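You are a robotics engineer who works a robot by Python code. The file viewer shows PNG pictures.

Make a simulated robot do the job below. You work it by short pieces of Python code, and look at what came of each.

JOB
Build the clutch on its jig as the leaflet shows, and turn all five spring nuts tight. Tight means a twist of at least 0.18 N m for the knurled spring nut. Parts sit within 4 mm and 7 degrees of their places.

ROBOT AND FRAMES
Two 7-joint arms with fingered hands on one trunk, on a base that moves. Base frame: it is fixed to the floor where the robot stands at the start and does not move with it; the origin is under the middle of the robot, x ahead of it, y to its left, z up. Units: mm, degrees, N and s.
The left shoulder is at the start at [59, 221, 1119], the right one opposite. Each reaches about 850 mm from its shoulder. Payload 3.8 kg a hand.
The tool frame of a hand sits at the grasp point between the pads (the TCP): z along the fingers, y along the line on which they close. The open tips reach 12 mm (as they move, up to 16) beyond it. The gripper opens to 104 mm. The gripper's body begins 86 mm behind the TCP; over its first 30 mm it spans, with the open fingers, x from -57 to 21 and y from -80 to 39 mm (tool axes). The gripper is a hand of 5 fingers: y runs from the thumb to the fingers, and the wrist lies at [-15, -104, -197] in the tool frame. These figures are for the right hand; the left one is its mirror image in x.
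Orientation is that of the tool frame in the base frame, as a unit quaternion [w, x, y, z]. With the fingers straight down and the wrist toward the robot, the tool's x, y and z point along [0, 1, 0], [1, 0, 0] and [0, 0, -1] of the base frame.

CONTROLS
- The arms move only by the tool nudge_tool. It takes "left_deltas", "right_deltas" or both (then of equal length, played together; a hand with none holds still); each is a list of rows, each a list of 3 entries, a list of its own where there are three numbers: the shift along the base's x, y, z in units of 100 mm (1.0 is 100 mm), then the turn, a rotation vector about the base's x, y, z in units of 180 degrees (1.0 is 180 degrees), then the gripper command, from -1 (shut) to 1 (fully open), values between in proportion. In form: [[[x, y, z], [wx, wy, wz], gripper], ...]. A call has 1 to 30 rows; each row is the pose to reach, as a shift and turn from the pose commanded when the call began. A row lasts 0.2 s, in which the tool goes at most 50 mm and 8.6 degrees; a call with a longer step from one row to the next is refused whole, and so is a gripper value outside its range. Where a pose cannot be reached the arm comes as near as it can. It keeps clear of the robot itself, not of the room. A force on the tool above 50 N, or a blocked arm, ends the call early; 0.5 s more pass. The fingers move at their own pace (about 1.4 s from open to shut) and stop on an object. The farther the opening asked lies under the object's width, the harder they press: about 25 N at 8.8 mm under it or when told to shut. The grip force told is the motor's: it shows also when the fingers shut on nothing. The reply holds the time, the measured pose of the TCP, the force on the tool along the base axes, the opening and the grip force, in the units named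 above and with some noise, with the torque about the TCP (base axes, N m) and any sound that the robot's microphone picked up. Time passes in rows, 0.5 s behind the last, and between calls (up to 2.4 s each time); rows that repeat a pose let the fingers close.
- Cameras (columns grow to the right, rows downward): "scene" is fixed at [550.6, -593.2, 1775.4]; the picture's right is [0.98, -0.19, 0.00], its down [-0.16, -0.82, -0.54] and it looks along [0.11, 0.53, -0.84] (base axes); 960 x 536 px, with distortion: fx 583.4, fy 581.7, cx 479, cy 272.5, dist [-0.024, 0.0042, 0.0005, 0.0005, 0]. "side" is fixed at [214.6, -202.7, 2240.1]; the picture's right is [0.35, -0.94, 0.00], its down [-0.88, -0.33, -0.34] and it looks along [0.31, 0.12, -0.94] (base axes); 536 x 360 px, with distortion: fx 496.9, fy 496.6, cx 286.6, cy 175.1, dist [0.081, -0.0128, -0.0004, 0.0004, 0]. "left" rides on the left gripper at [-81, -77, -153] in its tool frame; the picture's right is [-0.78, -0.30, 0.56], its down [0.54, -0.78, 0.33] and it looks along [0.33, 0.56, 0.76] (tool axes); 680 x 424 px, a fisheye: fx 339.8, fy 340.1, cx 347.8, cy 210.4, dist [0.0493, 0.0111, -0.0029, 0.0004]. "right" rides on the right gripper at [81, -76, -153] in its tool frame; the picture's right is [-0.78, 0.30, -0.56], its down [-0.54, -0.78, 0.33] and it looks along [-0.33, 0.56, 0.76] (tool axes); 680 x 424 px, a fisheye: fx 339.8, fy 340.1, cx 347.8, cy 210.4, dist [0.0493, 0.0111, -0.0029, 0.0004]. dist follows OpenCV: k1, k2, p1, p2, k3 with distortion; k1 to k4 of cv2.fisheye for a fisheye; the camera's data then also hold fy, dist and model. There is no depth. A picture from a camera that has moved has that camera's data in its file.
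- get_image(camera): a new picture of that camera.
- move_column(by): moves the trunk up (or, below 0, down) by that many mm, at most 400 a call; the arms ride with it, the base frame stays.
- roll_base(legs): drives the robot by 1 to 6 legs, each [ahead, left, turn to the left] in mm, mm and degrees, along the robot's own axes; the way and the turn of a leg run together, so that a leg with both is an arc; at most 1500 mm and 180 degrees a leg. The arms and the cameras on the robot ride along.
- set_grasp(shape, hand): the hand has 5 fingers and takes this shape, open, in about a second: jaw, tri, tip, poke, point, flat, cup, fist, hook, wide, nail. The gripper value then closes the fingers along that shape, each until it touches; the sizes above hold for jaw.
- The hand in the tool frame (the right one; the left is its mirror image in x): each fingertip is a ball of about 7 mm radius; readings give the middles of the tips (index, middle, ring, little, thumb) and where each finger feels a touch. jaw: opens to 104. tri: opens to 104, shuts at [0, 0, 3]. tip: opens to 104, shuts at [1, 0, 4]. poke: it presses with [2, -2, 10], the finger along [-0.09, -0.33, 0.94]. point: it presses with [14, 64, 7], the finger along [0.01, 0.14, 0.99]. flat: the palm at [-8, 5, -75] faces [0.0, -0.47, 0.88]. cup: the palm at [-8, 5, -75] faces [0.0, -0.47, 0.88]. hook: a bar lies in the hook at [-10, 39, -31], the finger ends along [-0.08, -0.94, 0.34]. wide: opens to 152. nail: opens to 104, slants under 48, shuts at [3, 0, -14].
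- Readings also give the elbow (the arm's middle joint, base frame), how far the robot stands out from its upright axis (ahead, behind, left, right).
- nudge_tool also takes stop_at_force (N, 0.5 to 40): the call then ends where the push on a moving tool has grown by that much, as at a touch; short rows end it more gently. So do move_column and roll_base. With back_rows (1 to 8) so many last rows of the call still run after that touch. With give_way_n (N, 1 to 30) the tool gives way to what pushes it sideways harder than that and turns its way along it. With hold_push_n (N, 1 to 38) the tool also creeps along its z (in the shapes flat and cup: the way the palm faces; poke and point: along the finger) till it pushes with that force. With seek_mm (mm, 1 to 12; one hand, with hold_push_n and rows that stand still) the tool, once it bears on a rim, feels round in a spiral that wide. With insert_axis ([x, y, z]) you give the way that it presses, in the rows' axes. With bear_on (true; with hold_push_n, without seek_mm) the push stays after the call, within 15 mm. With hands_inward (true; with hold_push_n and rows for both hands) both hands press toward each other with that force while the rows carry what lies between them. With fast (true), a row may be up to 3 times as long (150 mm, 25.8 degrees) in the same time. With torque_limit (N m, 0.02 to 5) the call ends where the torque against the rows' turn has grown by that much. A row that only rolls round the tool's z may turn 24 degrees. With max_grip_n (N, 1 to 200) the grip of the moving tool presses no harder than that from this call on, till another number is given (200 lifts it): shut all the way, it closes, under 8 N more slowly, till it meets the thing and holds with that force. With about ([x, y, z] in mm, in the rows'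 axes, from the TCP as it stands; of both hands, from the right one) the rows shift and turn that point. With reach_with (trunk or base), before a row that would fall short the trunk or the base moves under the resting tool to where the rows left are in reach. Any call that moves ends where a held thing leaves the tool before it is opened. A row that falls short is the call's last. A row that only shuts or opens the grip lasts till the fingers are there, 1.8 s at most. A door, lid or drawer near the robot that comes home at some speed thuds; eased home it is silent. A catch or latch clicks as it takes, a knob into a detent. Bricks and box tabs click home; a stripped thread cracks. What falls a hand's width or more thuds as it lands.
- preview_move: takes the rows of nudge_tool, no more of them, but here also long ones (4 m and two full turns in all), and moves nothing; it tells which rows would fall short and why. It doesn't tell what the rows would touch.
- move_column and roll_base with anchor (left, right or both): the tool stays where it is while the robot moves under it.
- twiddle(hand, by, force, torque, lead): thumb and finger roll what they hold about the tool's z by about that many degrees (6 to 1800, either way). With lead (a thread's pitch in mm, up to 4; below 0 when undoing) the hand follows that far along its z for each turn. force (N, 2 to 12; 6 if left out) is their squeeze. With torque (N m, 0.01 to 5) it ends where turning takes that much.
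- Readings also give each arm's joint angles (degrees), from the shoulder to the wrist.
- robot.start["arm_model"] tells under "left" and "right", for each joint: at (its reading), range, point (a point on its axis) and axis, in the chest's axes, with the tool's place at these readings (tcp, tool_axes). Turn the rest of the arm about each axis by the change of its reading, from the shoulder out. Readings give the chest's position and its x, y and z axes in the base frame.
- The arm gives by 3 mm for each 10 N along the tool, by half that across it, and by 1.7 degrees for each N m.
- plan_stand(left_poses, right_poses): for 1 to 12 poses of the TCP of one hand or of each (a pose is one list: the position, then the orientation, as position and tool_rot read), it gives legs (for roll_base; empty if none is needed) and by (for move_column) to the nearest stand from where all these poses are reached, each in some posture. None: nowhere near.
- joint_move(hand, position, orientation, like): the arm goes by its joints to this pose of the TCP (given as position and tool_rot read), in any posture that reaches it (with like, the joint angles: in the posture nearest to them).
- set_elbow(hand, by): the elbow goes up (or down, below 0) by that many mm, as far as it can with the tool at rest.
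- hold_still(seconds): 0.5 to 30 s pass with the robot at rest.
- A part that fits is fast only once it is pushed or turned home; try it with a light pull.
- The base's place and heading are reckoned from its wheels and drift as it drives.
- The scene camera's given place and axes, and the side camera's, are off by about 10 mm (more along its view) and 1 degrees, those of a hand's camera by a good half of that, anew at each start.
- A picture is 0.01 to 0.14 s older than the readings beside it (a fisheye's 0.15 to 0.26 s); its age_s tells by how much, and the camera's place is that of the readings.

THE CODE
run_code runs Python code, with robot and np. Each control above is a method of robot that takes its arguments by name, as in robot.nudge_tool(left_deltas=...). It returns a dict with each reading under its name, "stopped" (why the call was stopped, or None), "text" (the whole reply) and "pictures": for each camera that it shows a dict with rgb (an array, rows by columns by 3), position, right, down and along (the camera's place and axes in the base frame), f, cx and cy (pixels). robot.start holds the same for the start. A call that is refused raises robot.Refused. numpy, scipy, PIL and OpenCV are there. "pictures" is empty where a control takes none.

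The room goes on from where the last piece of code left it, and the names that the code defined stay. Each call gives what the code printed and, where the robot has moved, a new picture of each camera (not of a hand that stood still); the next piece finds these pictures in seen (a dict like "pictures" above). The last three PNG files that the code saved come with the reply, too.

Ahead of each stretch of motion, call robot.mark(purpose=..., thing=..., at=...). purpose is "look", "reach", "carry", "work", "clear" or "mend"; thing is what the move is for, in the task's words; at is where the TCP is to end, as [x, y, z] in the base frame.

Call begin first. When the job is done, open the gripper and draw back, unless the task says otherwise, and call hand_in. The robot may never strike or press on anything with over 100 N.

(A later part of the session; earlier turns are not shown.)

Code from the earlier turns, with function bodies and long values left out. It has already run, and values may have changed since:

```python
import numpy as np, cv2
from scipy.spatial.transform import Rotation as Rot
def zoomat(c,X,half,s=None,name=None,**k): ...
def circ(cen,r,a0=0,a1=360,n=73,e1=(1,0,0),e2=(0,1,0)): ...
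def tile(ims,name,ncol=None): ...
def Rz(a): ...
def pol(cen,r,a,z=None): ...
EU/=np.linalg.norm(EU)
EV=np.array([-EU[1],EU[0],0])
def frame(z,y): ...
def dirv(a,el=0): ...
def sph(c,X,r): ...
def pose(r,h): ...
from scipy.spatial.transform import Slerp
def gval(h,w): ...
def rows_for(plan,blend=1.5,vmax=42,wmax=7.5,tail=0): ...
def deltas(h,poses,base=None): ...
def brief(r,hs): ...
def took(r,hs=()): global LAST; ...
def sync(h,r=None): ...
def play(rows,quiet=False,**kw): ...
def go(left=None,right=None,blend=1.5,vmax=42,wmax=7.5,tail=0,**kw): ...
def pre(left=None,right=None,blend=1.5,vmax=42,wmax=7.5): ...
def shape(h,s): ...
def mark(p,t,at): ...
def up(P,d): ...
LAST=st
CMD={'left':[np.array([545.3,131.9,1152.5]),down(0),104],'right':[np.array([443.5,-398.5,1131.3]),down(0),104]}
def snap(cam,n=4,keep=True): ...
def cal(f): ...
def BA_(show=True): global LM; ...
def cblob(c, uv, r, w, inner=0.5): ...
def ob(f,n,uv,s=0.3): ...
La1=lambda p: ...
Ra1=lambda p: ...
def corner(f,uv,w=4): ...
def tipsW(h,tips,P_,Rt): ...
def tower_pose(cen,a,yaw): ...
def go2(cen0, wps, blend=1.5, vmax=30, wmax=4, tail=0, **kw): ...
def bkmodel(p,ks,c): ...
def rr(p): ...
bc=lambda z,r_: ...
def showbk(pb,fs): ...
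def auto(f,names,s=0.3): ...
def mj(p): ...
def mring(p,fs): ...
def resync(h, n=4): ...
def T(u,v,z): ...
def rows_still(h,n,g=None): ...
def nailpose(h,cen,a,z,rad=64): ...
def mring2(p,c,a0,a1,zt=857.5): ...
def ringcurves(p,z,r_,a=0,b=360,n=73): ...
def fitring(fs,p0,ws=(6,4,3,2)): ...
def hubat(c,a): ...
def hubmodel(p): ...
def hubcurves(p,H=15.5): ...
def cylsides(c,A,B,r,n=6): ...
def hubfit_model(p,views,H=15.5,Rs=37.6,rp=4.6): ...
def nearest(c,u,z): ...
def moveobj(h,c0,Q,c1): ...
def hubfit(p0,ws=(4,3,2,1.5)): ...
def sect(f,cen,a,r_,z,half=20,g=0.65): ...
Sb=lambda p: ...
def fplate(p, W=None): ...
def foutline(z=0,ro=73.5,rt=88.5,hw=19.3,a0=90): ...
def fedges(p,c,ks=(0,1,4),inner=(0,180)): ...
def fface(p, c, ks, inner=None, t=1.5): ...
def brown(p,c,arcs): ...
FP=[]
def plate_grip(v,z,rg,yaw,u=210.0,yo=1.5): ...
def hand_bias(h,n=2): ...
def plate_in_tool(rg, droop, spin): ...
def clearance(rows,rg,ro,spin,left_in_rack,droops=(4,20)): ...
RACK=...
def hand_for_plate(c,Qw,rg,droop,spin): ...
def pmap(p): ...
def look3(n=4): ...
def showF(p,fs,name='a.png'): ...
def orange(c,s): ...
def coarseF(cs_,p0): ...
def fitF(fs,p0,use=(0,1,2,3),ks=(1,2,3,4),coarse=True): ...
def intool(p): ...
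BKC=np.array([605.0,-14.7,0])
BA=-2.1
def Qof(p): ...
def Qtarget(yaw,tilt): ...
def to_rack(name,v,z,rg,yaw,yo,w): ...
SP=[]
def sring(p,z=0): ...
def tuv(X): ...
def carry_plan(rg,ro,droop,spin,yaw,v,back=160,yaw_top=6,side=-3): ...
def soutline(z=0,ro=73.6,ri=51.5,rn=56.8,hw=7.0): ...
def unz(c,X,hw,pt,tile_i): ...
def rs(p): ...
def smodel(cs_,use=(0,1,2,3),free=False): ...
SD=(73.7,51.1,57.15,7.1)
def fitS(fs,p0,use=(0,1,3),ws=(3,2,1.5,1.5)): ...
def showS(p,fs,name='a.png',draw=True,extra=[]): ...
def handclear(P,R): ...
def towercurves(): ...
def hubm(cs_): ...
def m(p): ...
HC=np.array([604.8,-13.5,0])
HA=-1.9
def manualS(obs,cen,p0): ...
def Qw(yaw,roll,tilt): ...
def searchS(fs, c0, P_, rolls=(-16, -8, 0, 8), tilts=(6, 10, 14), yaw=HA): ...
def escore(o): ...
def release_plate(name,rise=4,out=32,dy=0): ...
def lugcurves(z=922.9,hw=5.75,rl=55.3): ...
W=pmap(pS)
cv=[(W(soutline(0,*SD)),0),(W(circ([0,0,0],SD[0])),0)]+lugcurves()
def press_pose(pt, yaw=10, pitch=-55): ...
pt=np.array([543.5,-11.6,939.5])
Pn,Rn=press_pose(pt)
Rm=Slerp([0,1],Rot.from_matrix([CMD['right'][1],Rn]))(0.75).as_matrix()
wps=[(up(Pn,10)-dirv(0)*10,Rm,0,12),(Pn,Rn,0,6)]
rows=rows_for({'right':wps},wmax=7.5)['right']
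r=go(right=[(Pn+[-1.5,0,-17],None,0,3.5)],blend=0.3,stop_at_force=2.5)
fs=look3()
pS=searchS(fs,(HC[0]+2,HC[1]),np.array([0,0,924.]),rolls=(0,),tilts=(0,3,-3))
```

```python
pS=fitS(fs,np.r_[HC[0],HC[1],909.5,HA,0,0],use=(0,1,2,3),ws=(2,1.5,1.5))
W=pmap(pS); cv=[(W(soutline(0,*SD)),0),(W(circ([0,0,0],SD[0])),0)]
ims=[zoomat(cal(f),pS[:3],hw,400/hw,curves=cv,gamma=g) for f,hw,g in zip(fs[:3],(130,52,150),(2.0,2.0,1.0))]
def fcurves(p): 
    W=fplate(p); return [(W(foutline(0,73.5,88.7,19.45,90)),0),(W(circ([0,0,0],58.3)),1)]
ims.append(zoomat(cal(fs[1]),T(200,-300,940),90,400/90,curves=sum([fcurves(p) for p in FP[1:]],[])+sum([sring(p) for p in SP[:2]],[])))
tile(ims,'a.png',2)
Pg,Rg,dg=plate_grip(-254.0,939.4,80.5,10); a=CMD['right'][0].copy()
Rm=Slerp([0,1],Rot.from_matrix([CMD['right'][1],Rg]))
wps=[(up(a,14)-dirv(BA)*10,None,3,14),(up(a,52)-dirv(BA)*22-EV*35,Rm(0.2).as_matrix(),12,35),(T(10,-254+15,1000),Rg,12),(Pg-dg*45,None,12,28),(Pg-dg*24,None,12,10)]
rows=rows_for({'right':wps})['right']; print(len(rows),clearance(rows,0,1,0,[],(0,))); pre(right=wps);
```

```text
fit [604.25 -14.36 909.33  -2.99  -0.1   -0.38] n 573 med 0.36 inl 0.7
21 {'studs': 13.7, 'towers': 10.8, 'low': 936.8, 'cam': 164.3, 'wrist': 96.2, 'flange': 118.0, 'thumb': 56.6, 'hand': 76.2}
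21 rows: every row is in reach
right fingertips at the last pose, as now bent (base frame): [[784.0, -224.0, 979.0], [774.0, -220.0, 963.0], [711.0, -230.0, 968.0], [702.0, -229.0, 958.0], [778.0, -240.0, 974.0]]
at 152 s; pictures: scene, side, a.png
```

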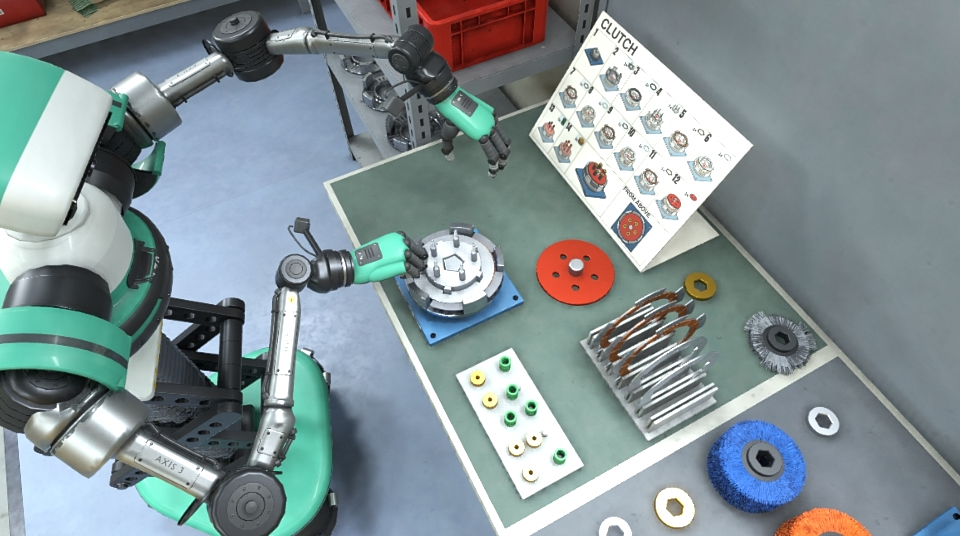

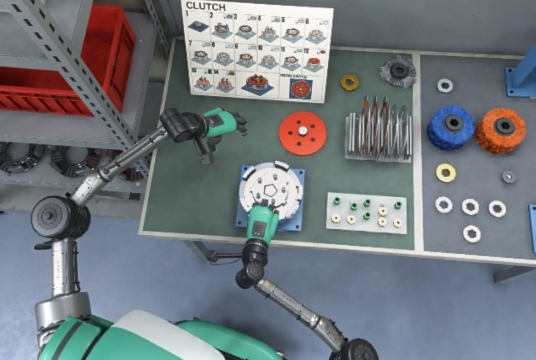

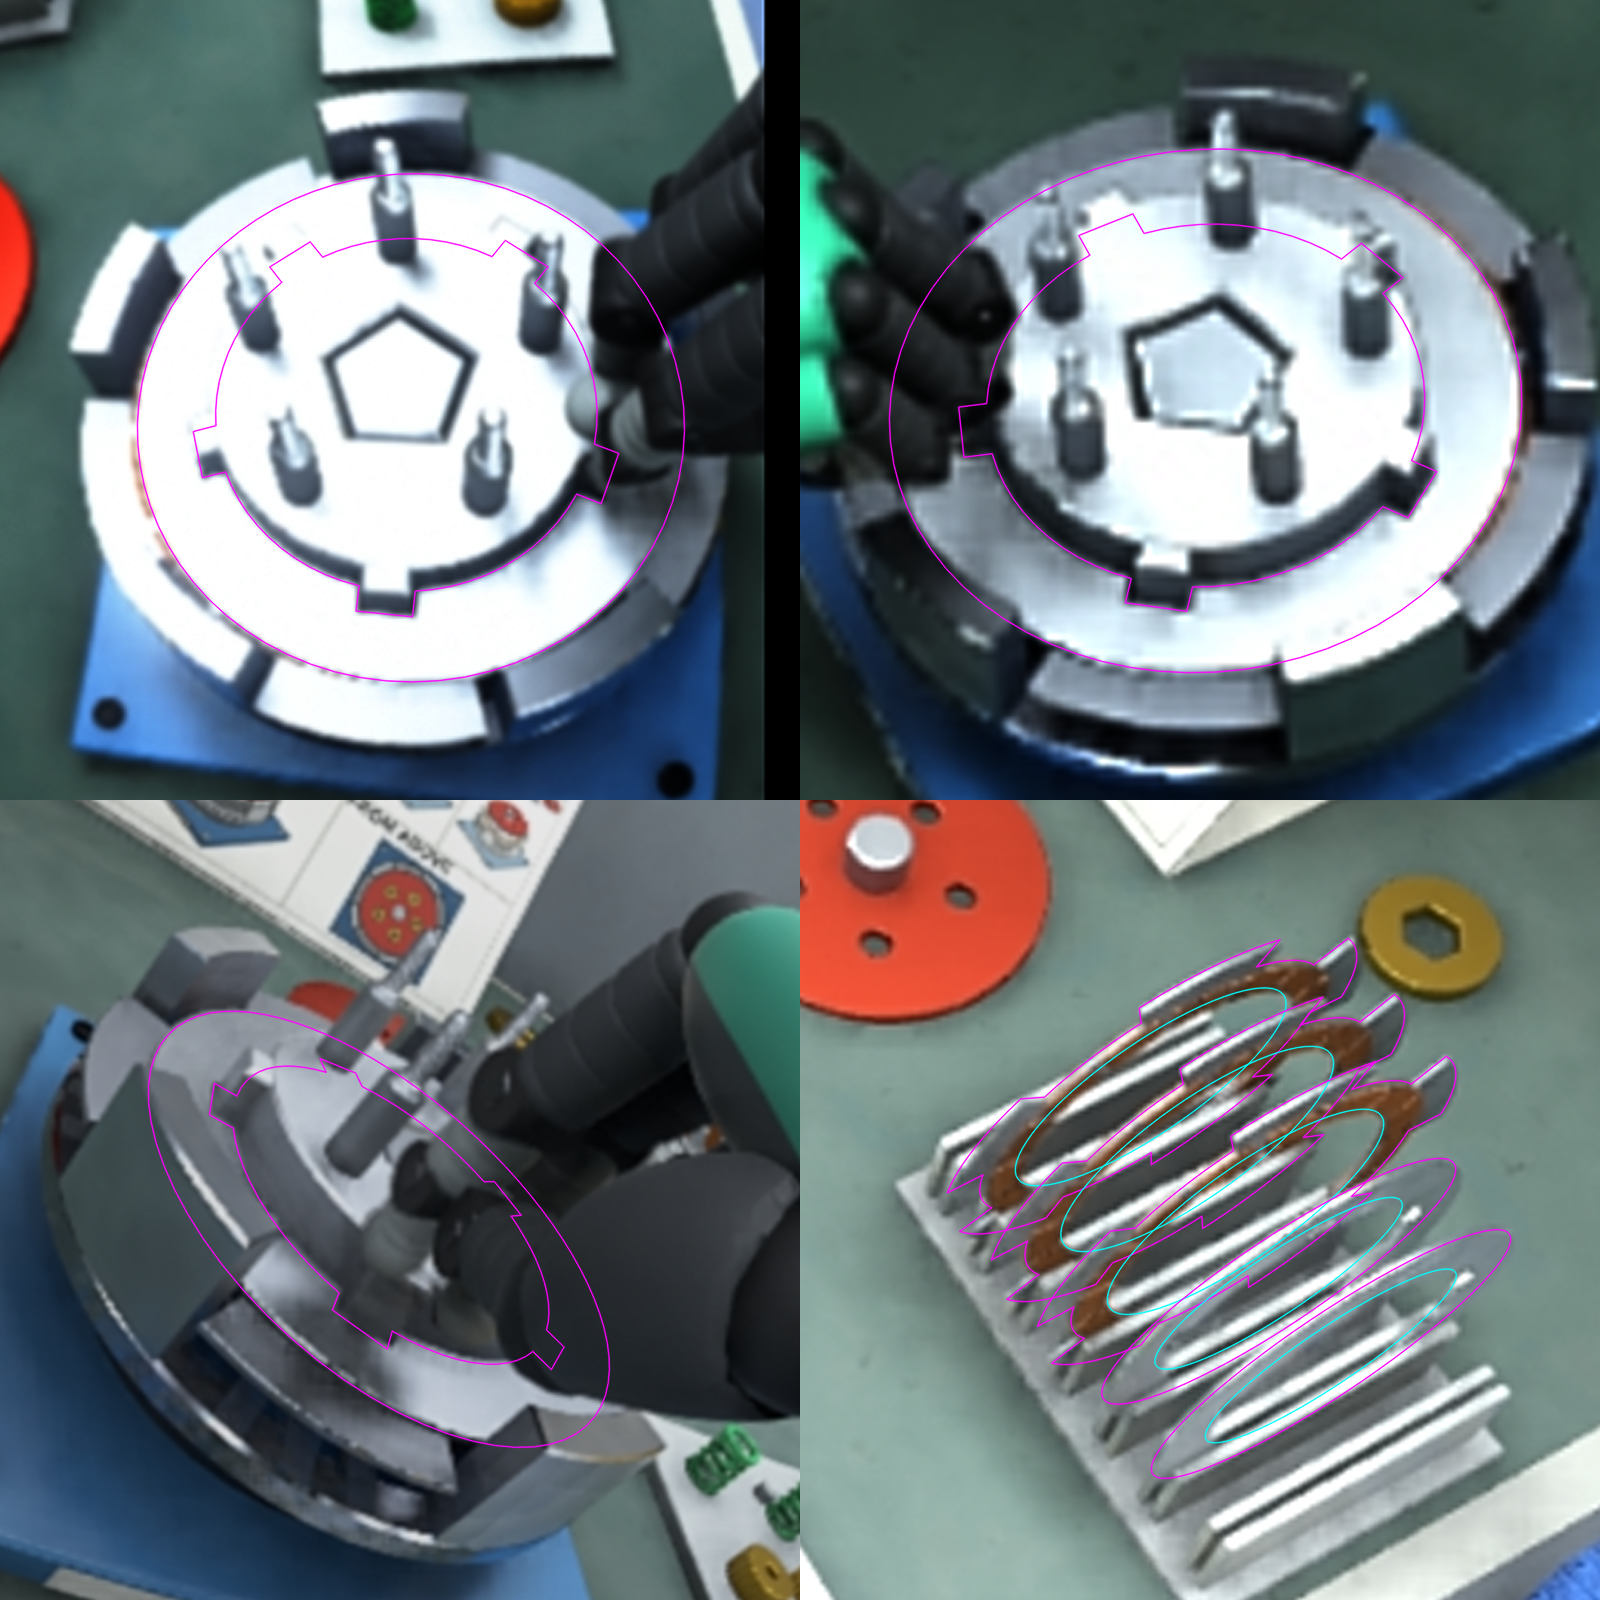

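```python
mark('reach','second friction plate',Pg)
wps[-1]=(Pg-dg*24,None,11,10)
r=go(right=wps,tail=1); print(r['right_fingertips'])
def rackview(Pg,Rg,curves,X):
    fr=snap('right',4,False); fsn=snap('scene',4,False)
    tips=np.array(LAST['right_fingertips']); Pm,Rm_=pose(LAST,'right')
    tw=tipsW('right',tips[[0,1,4]],Pm,Rm_); tg=tipsW('right',tips[[0,1,4]],Pg,Rg); print(tuv(tw),tuv(tg))
    tile([zoomat(cal(f),X,hw,400/hw,curves=curves+[(sph(cal(f),x,7),2) for x in tw]+[(sph(cal(f),x,7),3) for x in tg],gamma=0.8) for f,hw in ((fr,110),(fsn,60))],'a.png',2)
    return fr,fsn
rackview(Pg,Rg,fcurves(FP[1])[:1]+fcurves(FP[2])[:1],T(150,-254,960));
```

```text
t=156.6 stop=None
 right: P=[ 780.4 -223.8  971.8] dP=[ 0.61  1.26 -0.72] dR=[-0.09  0.21 -0.3 ] F=[0.4, 0.5, 0.4] M=[-0.02, 0.02, 0.01] w=4.0 gf=0.2 q=[58, 15, -35, 74, -32, -67, 142] el=[288, -281, 936]
  right joints allow a turn about the tool's z of: [200.0, -200.0]
[[9.0, 0.7, -0.6], [-9.6, -6.1, -3.7], [-25.3, -7.1, -54.6], [-35.8, -7.9, -61.8], [1.1, 11.3, -6.4]]
[[ 111.13 -251.56  980.57]
 [ 103.58 -244.29  963.49]
 [ 101.44 -260.94  975.43]] [[ 132.98 -252.59  973.89]
 [ 125.45 -245.35  956.78]
 [ 123.36 -262.02  968.71]]
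at 157 s; pictures: scene, right, side, a.png
```

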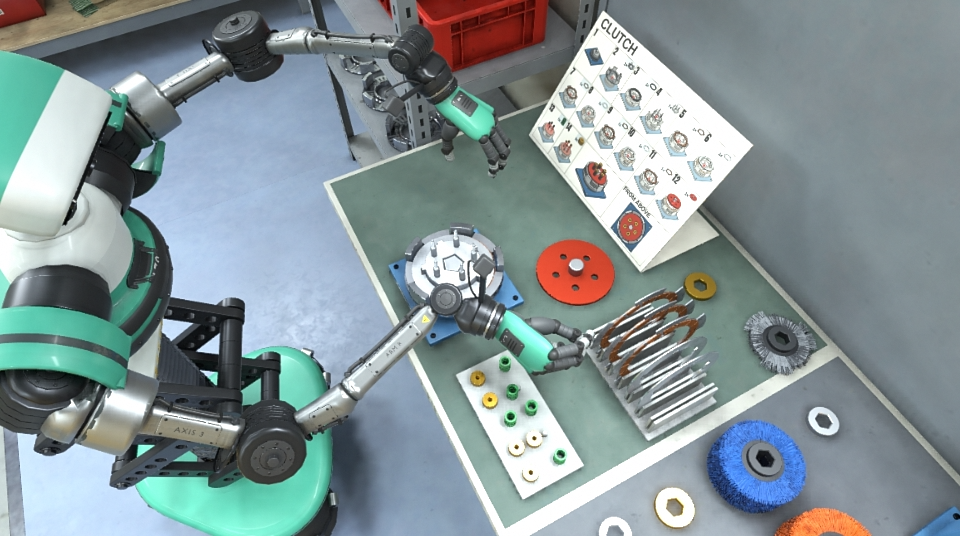

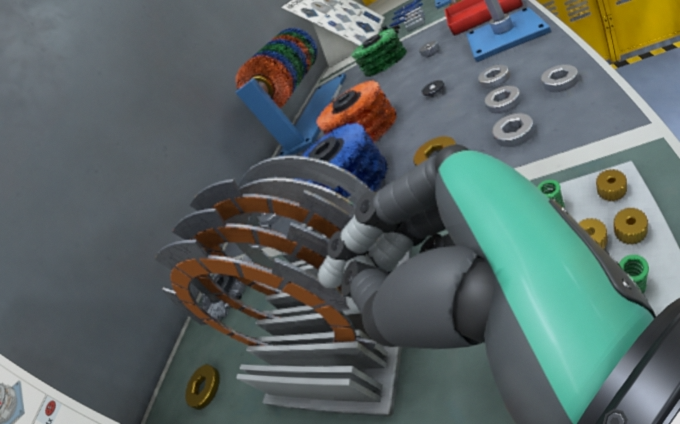

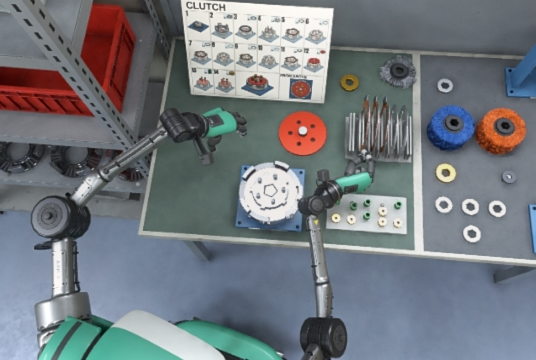

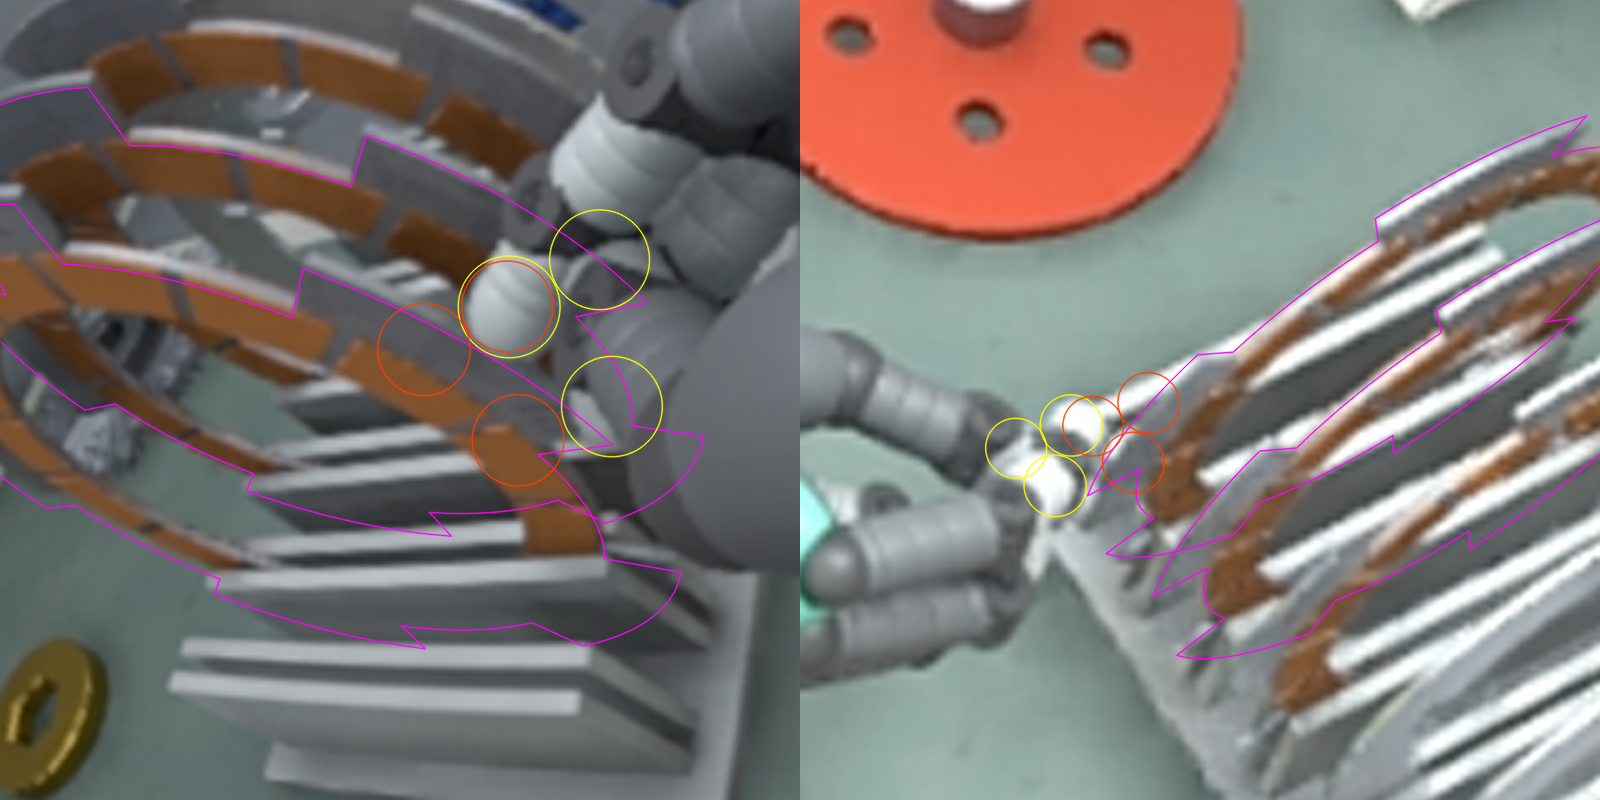

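```python
mark('mend','right hand fingers',Pg-dg*40)
r=go(right=[(Pg-dg*38,None,20,10),(Pg-dg*40,None,55,10)],blend=0.5,tail=1); print(r['right_fingertips'])
```

```text
t=164.1 stop=None
 right: P=[ 765.8 -229.3  976.6] dP=[ 0.61  0.08 -0.87] dR=[-0.09  0.21 -0.3 ] F=[-0.1, -0.3, 0.0] M=[0.0, 0.02, 0.01] w=52.8 gf=0.0 q=[56, 18, -35, 79, -30, -70, 141] el=[279, -292, 935]
  right joints allow a turn about the tool's z of: [200.0, -200.0]
[[9.6, 33.8, 4.1], [-8.3, 35.0, 3.7], [-25.3, -7.1, -54.6], [-35.8, -7.9, -61.8], [0.6, -36.0, 2.8]]
at 164 s; pictures: scene, right, side
```

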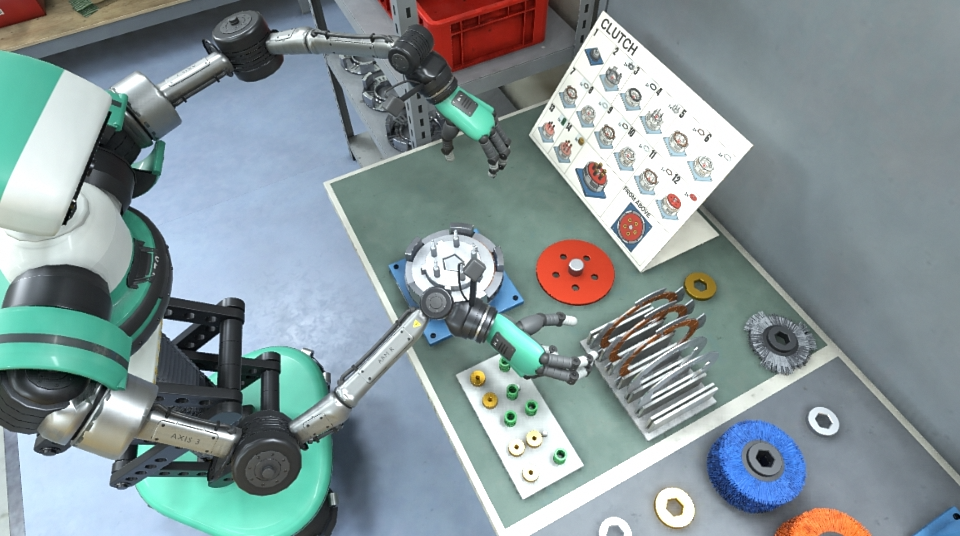

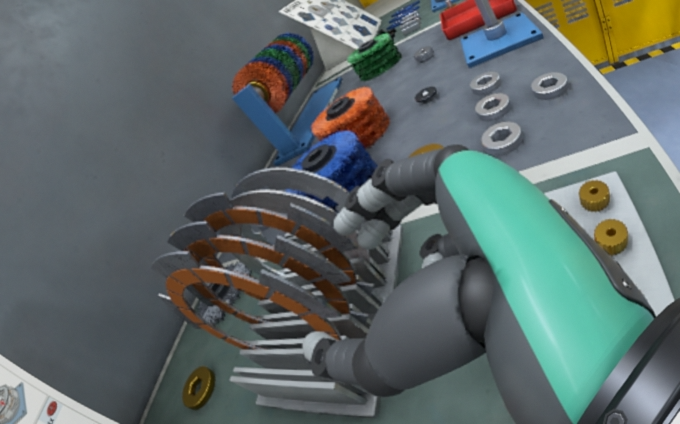

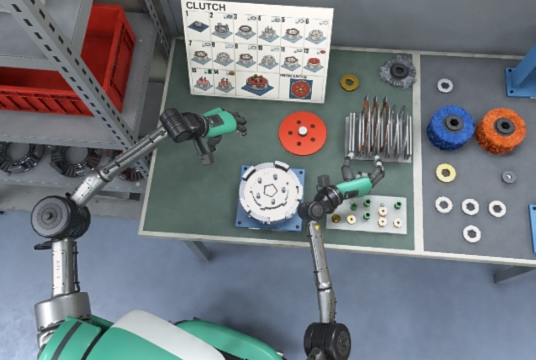

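```python
CMD['right'][0]=CMD['right'][0]+np.array([0.6,0.6,-0.8])
Pg,Rg,dg=plate_grip(-254.6,939.4,80.5,10)
mark('reach','second friction plate',Pg)
r=go(right=[(Pg-dg*26,None,11,6),(Pg-dg*20,None,11,5)],blend=0.5,tail=1,quiet=True); print(r['right_width'],r['right_fingertips'])
if 9<r['right_width']<14:
    r=go(right=[(Pg,Rg,11,5)],blend=0.5,stop_at_force=3.5)
    if not r['stopped']:
        r=play(rows_still('right',2,0)); print(r['right_fingertips'])
```

```text
12.7 [[8.4, 8.2, 1.8], [-9.4, 9.1, 2.0], [-25.4, -6.6, -57.4], [-35.8, -7.6, -62.7], [1.4, -4.1, 0.4]]
t=167.2 stop=None
 right: P=[ 801.2 -219.5  965.3] dP=[-0.65 -0.33  0.19] dR=[-0.09  0.21 -0.3 ] F=[-0.7, 0.5, 0.2] M=[-0.03, 0.01, -0.05] w=12.3 gf=0.0 q=[61, 12, -36, 65, -33, -64, 144] el=[300, -268, 951]
  right_touch: [None, [-6.2, 29.4, 1.9], None, None, None]
  right joints allow a turn about the tool's z of: [200.0, -190.0]
t=168.7 stop=None
 right: P=[ 801.7 -219.7  964.9] dP=[-0.15 -0.53 -0.21] dR=[-0.09  0.21 -0.3 ] F=[-0.9, 0.4, -0.6] M=[0.03, 0.02, 0.03] w=0.7 gf=25.1 q=[61, 12, -36, 65, -33, -64, 144] el=[300, -268, 951]
  left_mean force: [0.02, -0.14, 0.19]
  right_mean force: [-0.26, -0.23, 0.11]
  right_touch: [[9.1, 0.2, 3.1], [-10.9, 1.3, 2.3], None, None, [1.2, -3.3, 3.2]]
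  right joints allow a turn about the tool's z of: [200.0, -190.0]
[[8.1, 5.0, 4.0], [-10.8, 4.9, 3.0], [-24.9, -7.7, -62.0], [-36.0, -7.5, -66.3], [0.6, -7.0, 1.9]]
at 169 s; pictures: scene, right, side
```

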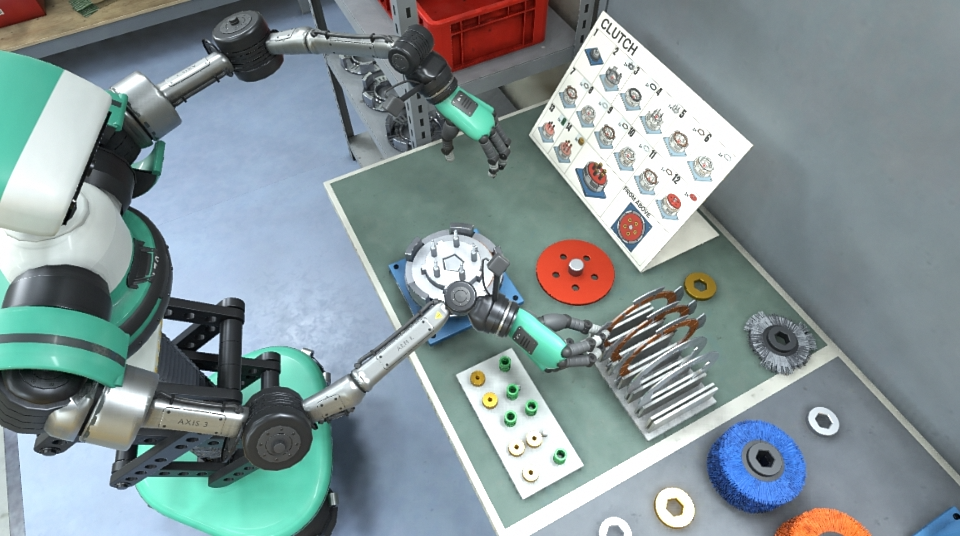

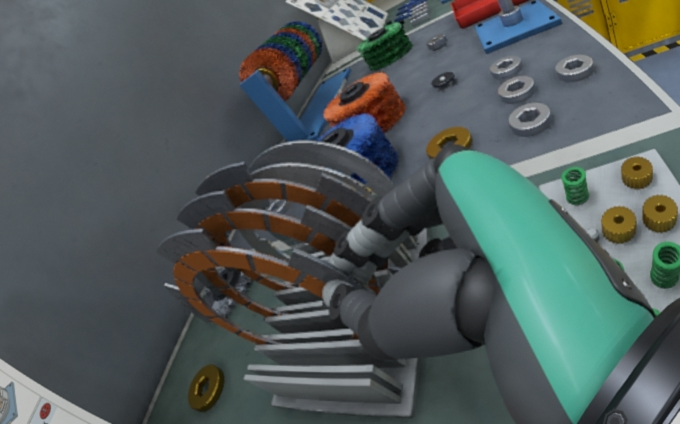

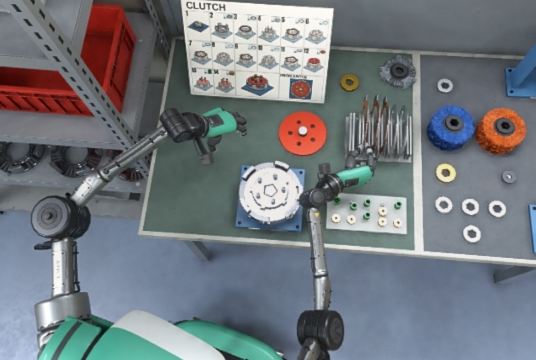

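```python
del RACK['F2']
a=CMD['right'][0].copy(); R0_=CMD['right'][1]
Pp,Rp=hand_for_plate(up(BKC,992),Rz(BA),80.5,17,-4)
S_=Slerp([0,1],Rot.from_matrix([R0_,Rp]))
wps=[(up(a,12),None,0,8),(up(a,58),None,0,18),(up(a,62)-EU*60+EV*4,None,0,25),(up(a,62)-EU*125+EV*34,S_(0.12).as_matrix(),0,28),(up(Pp,10),Rp,0,28),(Pp,None,0,10)]
rows=rows_for({'right':wps},wmax=6)['right']
cl=clearance(rows[6:],80.5,89,-4,list(RACK.values()),(6,20)); print(len(rows),cl)
if min(cl['rack'],cl['studs'],cl['thumb'])>12:
    mark('carry','second friction plate',hand_for_plate(up(BKC,925),Qtarget(BA,9),80.5,17,-4)[0])
    r=go(right=wps,wmax=6,tail=1); print(r['right_fingertips'])
    fs=look3(); pF=fitF(fs,np.r_[BKC[0],BKC[1],992,BA,0,0]); showF(pF,fs); print(intool(pF))
```

```text
26 {'studs': 46.6, 'towers': 57.1, 'low': 906.4, 'rack': 19.7, 'cam': 52.1, 'wrist': 90.0, 'flange': 83.6, 'thumb': 25.8, 'hand': 101.8}
t=174.3 stop=None
 right: P=[522.1 -14.6 990. ] dP=[ 0.06 -2.77  0.02] dR=[ 0.02 -0.2  -0.1 ] F=[-0.2, -0.5, 0.3] M=[0.03, 0.06, 0.0] w=0.0 gf=24.7 q=[49, 27, -80, 97, -104, -85, 113] el=[237, -328, 906]
  right_touch: [[8.5, 1.3, 2.1], [-8.1, 2.7, 2.1], None, None, [0.3, -1.8, 3.5]]
  right joints allow a turn about the tool's z of: [90.0, -260.0]
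[[8.1, 5.0, 4.0], [-8.1, 6.5, 4.3], [-25.1, -4.4, -65.2], [-36.6, -4.5, -70.1], [-0.3, -6.3, 1.2]]
fit [601.85 -15.88 982.37  -3.43  -6.05   4.81] n 487 med 0.24 inl 0.74
(array([ -6.69, -30.56,  73.93]), array([-6.34, 21.9 , -3.22]))
at 174 s; pictures: scene, right, side, a.png
```

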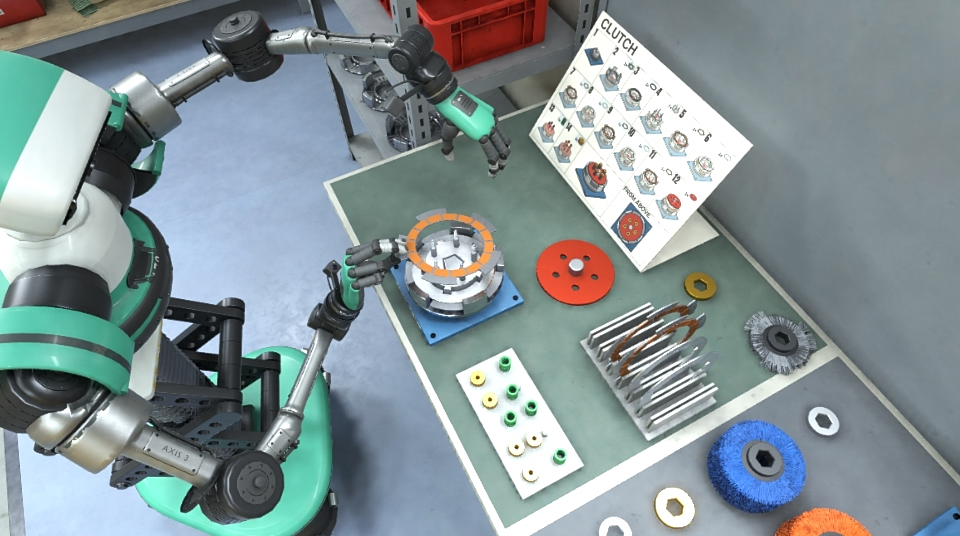

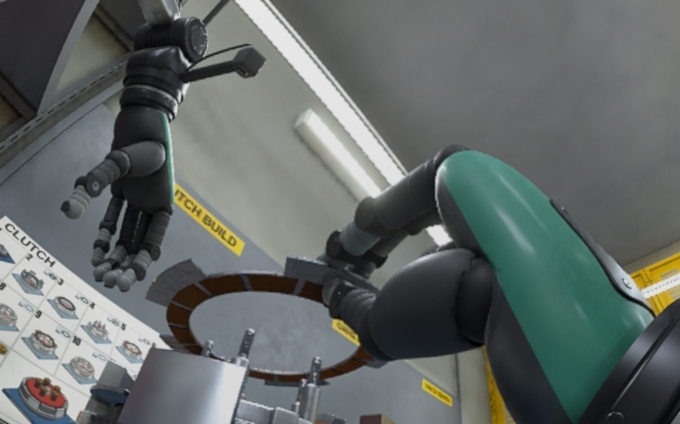

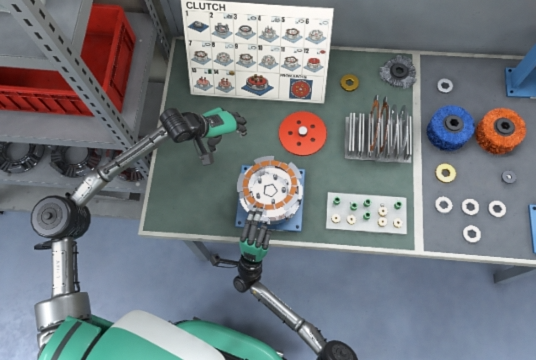

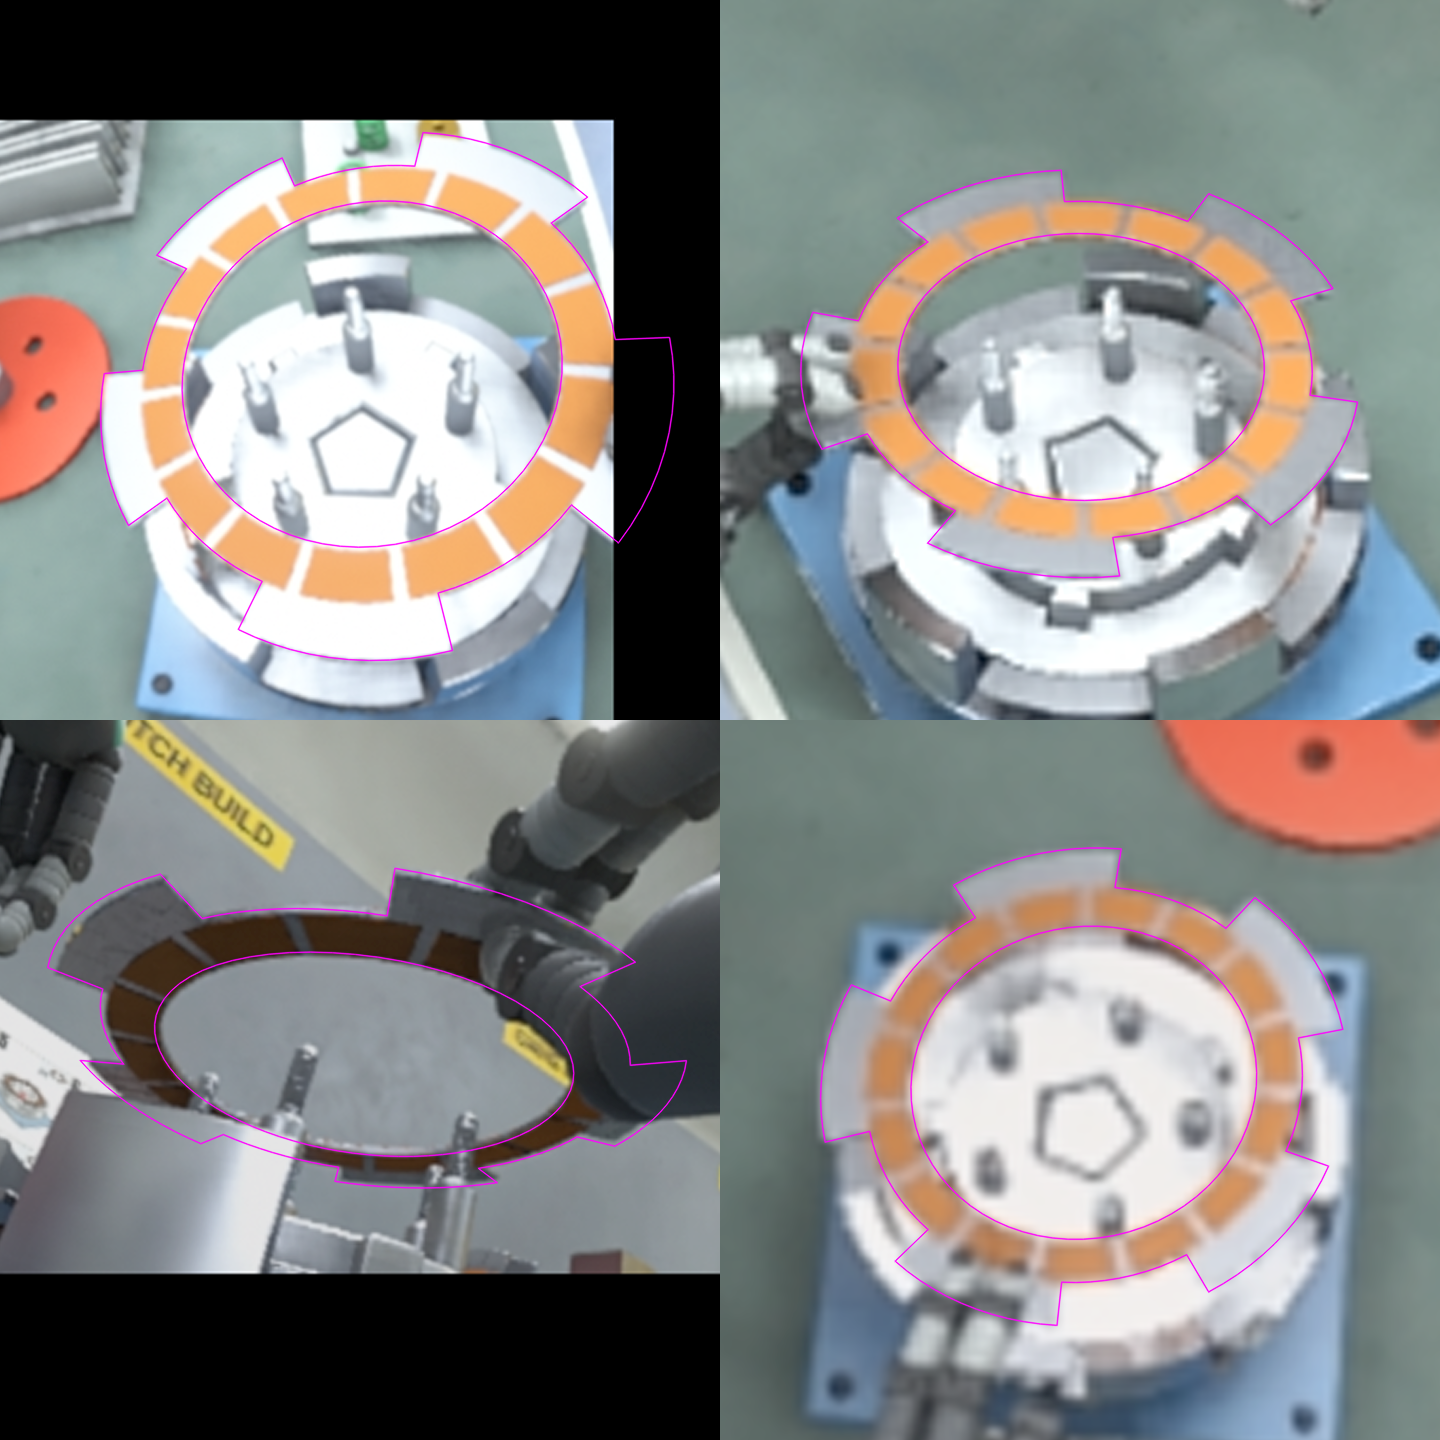

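```python
BKC=np.array([605.0,-14.1,0]); resync('right',1)
Q=Qtarget(BA,9)@Qof(pF).T
P1,R1=moveobj('right',pF[:3],Q,up(BKC,978)+[0.5,0,0]); P2=up(P1,944-978)
print(P1,P2,R1[2],handclear(up(P2,-20),R1))
r=go(right=[(P1,R1,0,10),(P2,None,0,12)],wmax=3,tail=1)
fs=look3(); pF=fitF(fs,np.r_[BKC[0],BKC[1],944,BA,0,9]); showF(pF,fs); print(intool(pF))
```

```text
[526.54 -15.18 991.53] [526.54 -15.18 957.53] [0.12 0.97 0.23] {'cam': (49, 140), 'cam2': (62, 166), 'wrist': (107, 156), 'flange': (78, 130), 'thumb': (25, 36), 'hand': (91, 82), 'ring': (65, 52), 'little': (63, 58)}
t=176.3 stop=None
 right: P=[524.6 -13.6 957. ] dP=[-1.94  1.58 -0.53] dR=[ 0.21 -0.02  0.31] F=[-0.8, -1.2, -1.3] M=[-0.02, 0.09, 0.01] w=0.0 gf=25.4 q=[46, 24, -80, 93, -101, -89, 118] el=[230, -309, 892]
  right_touch: [[9.0, 1.4, 2.2], [-8.0, 2.8, 2.1], None, None, [0.9, -2.0, 3.3]]
  right joints allow a turn about the tool's z of: [80.0, -270.0]
fit [605.61 -13.59 944.34  -2.35   0.37   8.72] n 469 med 0.27 inl 0.85
(array([ -3.24, -30.61,  74.04]), array([-6.34, 21.81, -3.35]))
at 176 s; pictures: scene, right, side, a.png
```

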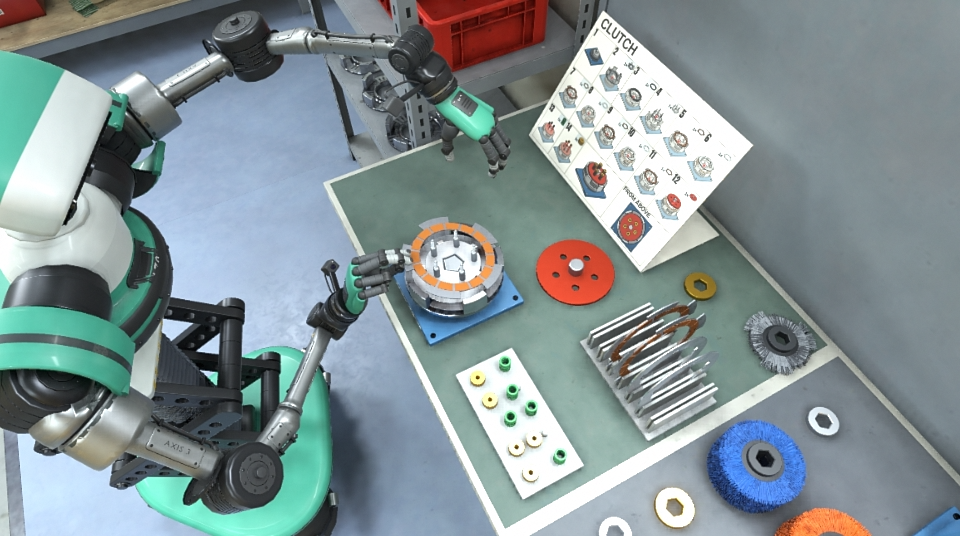

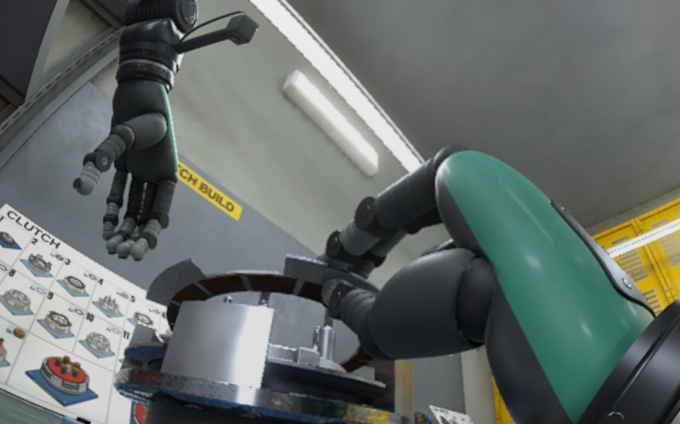

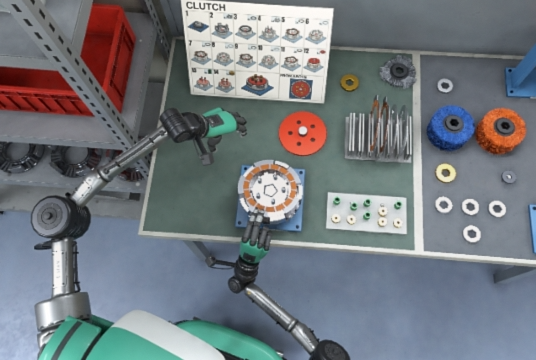

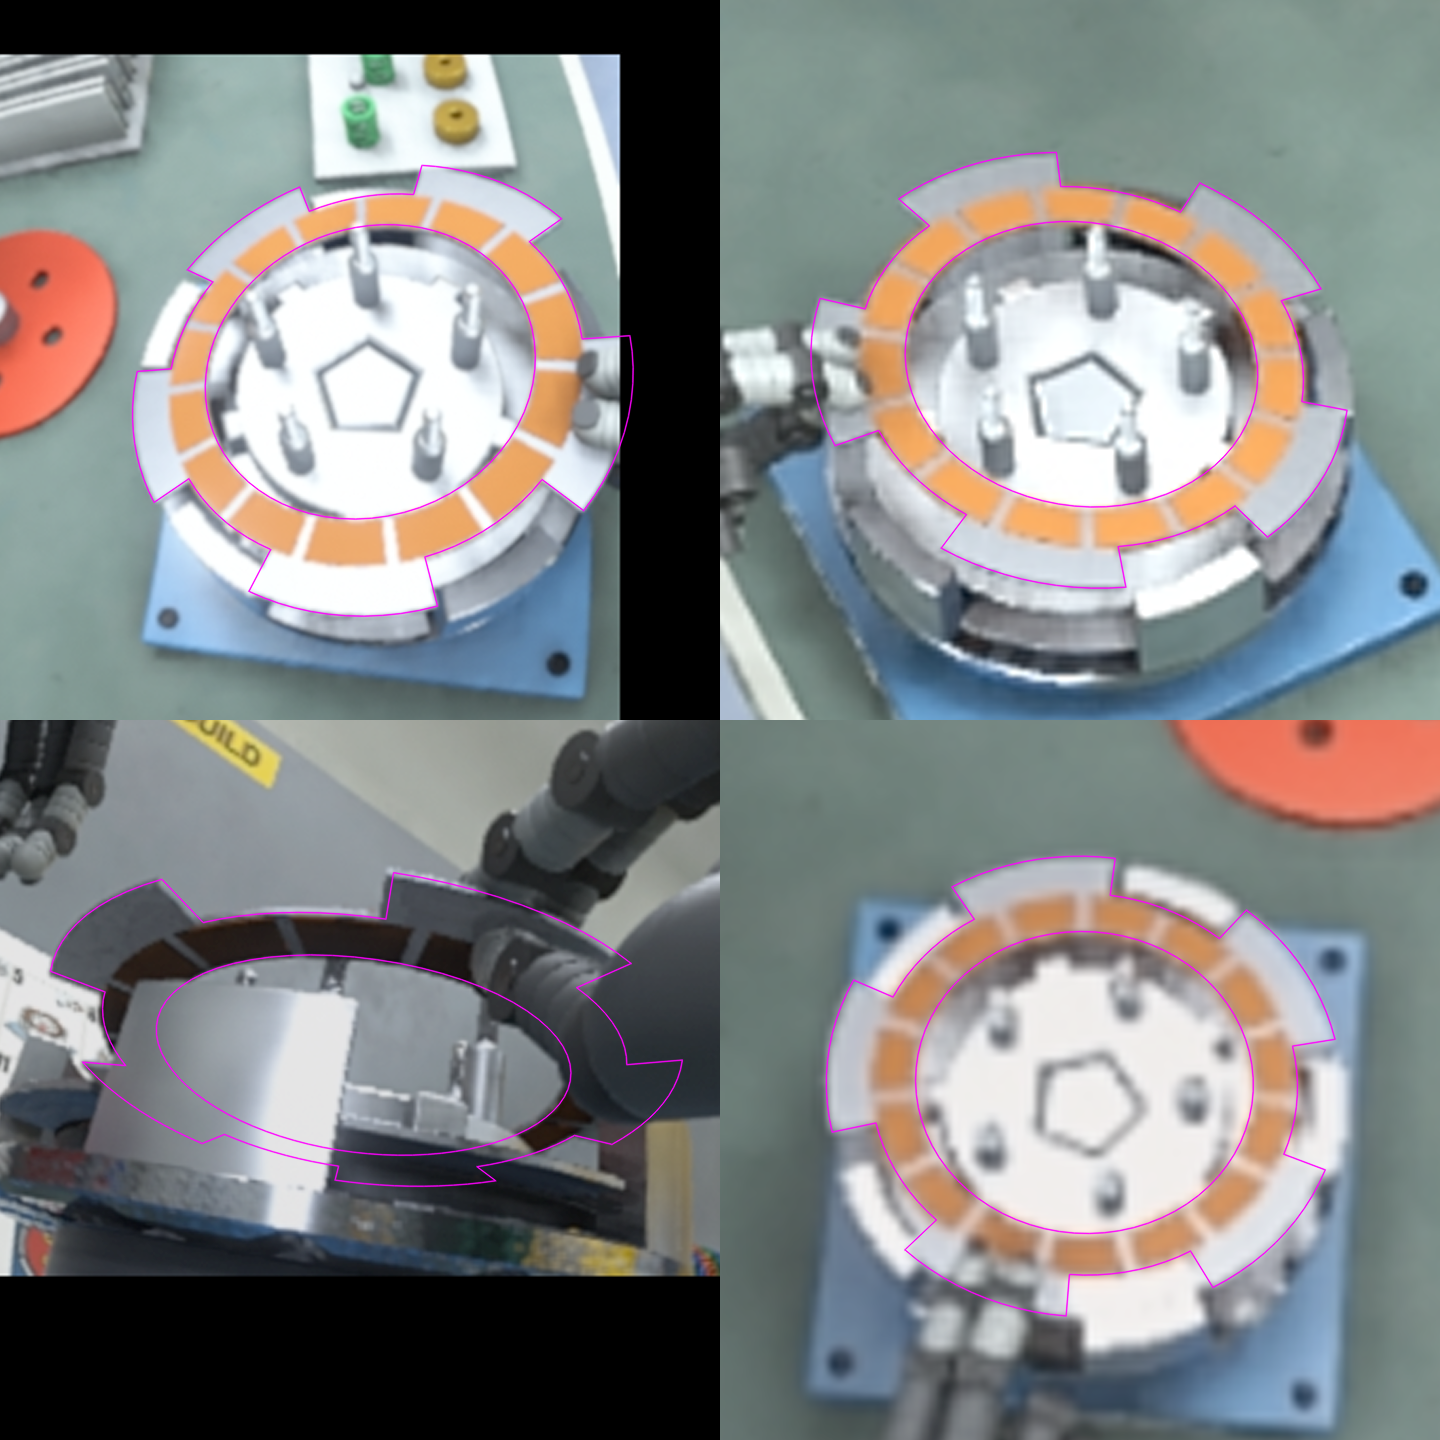

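```python
a=CMD['right'][0].copy()
r=go(right=[(a+[-1.2,-0.4,-8],None,0,5),(a+[-1.2,-0.4,-22.5],None,0,4)],blend=0.5,stop_at_force=3)
fs=look3(); pF=fitF(fs,np.r_[BKC[0],BKC[1],CMD['right'][0][2]-13,BA,0,9],use=(0,1,3)); print(pF)
if np.hypot(*(pF[:2]-BKC[:2]))<2.2 and abs(pF[3]-BA)<1.3 and pF[2]<928:
    r=release_plate('second friction plate',4,30); brief(r,['right'])
    fs=look3(); pF=fitF(fs,np.r_[BKC[0],BKC[1],912,BA,0,0],use=(0,1,3))
showF(pF,fs)
```

```text
t=178.0 stop=None
 right: P=[525.3 -14.4 935.1] dP=[-0.04  1.18  0.07] dR=[ 0.22 -0.13  0.19] F=[0.2, 0.0, -0.1] M=[-0.04, 0.05, 0.01] w=0.0 gf=24.9 q=[45, 22, -81, 88, -102, -91, 121] el=[226, -302, 889]
  right_touch: [[8.2, 0.3, 2.2], [-8.3, 2.1, 2.2], None, None, [1.4, -2.0, 3.3]]
  right joints allow a turn about the tool's z of: [70.0, -270.0]
fit [606.53 -14.96 923.83  -3.5    5.4    7.24] n 441 med 0.22 inl 0.9
[606.53 -14.96 923.83  -3.5    5.4    7.24]
at 178 s; pictures: scene, right, side, a.png
```

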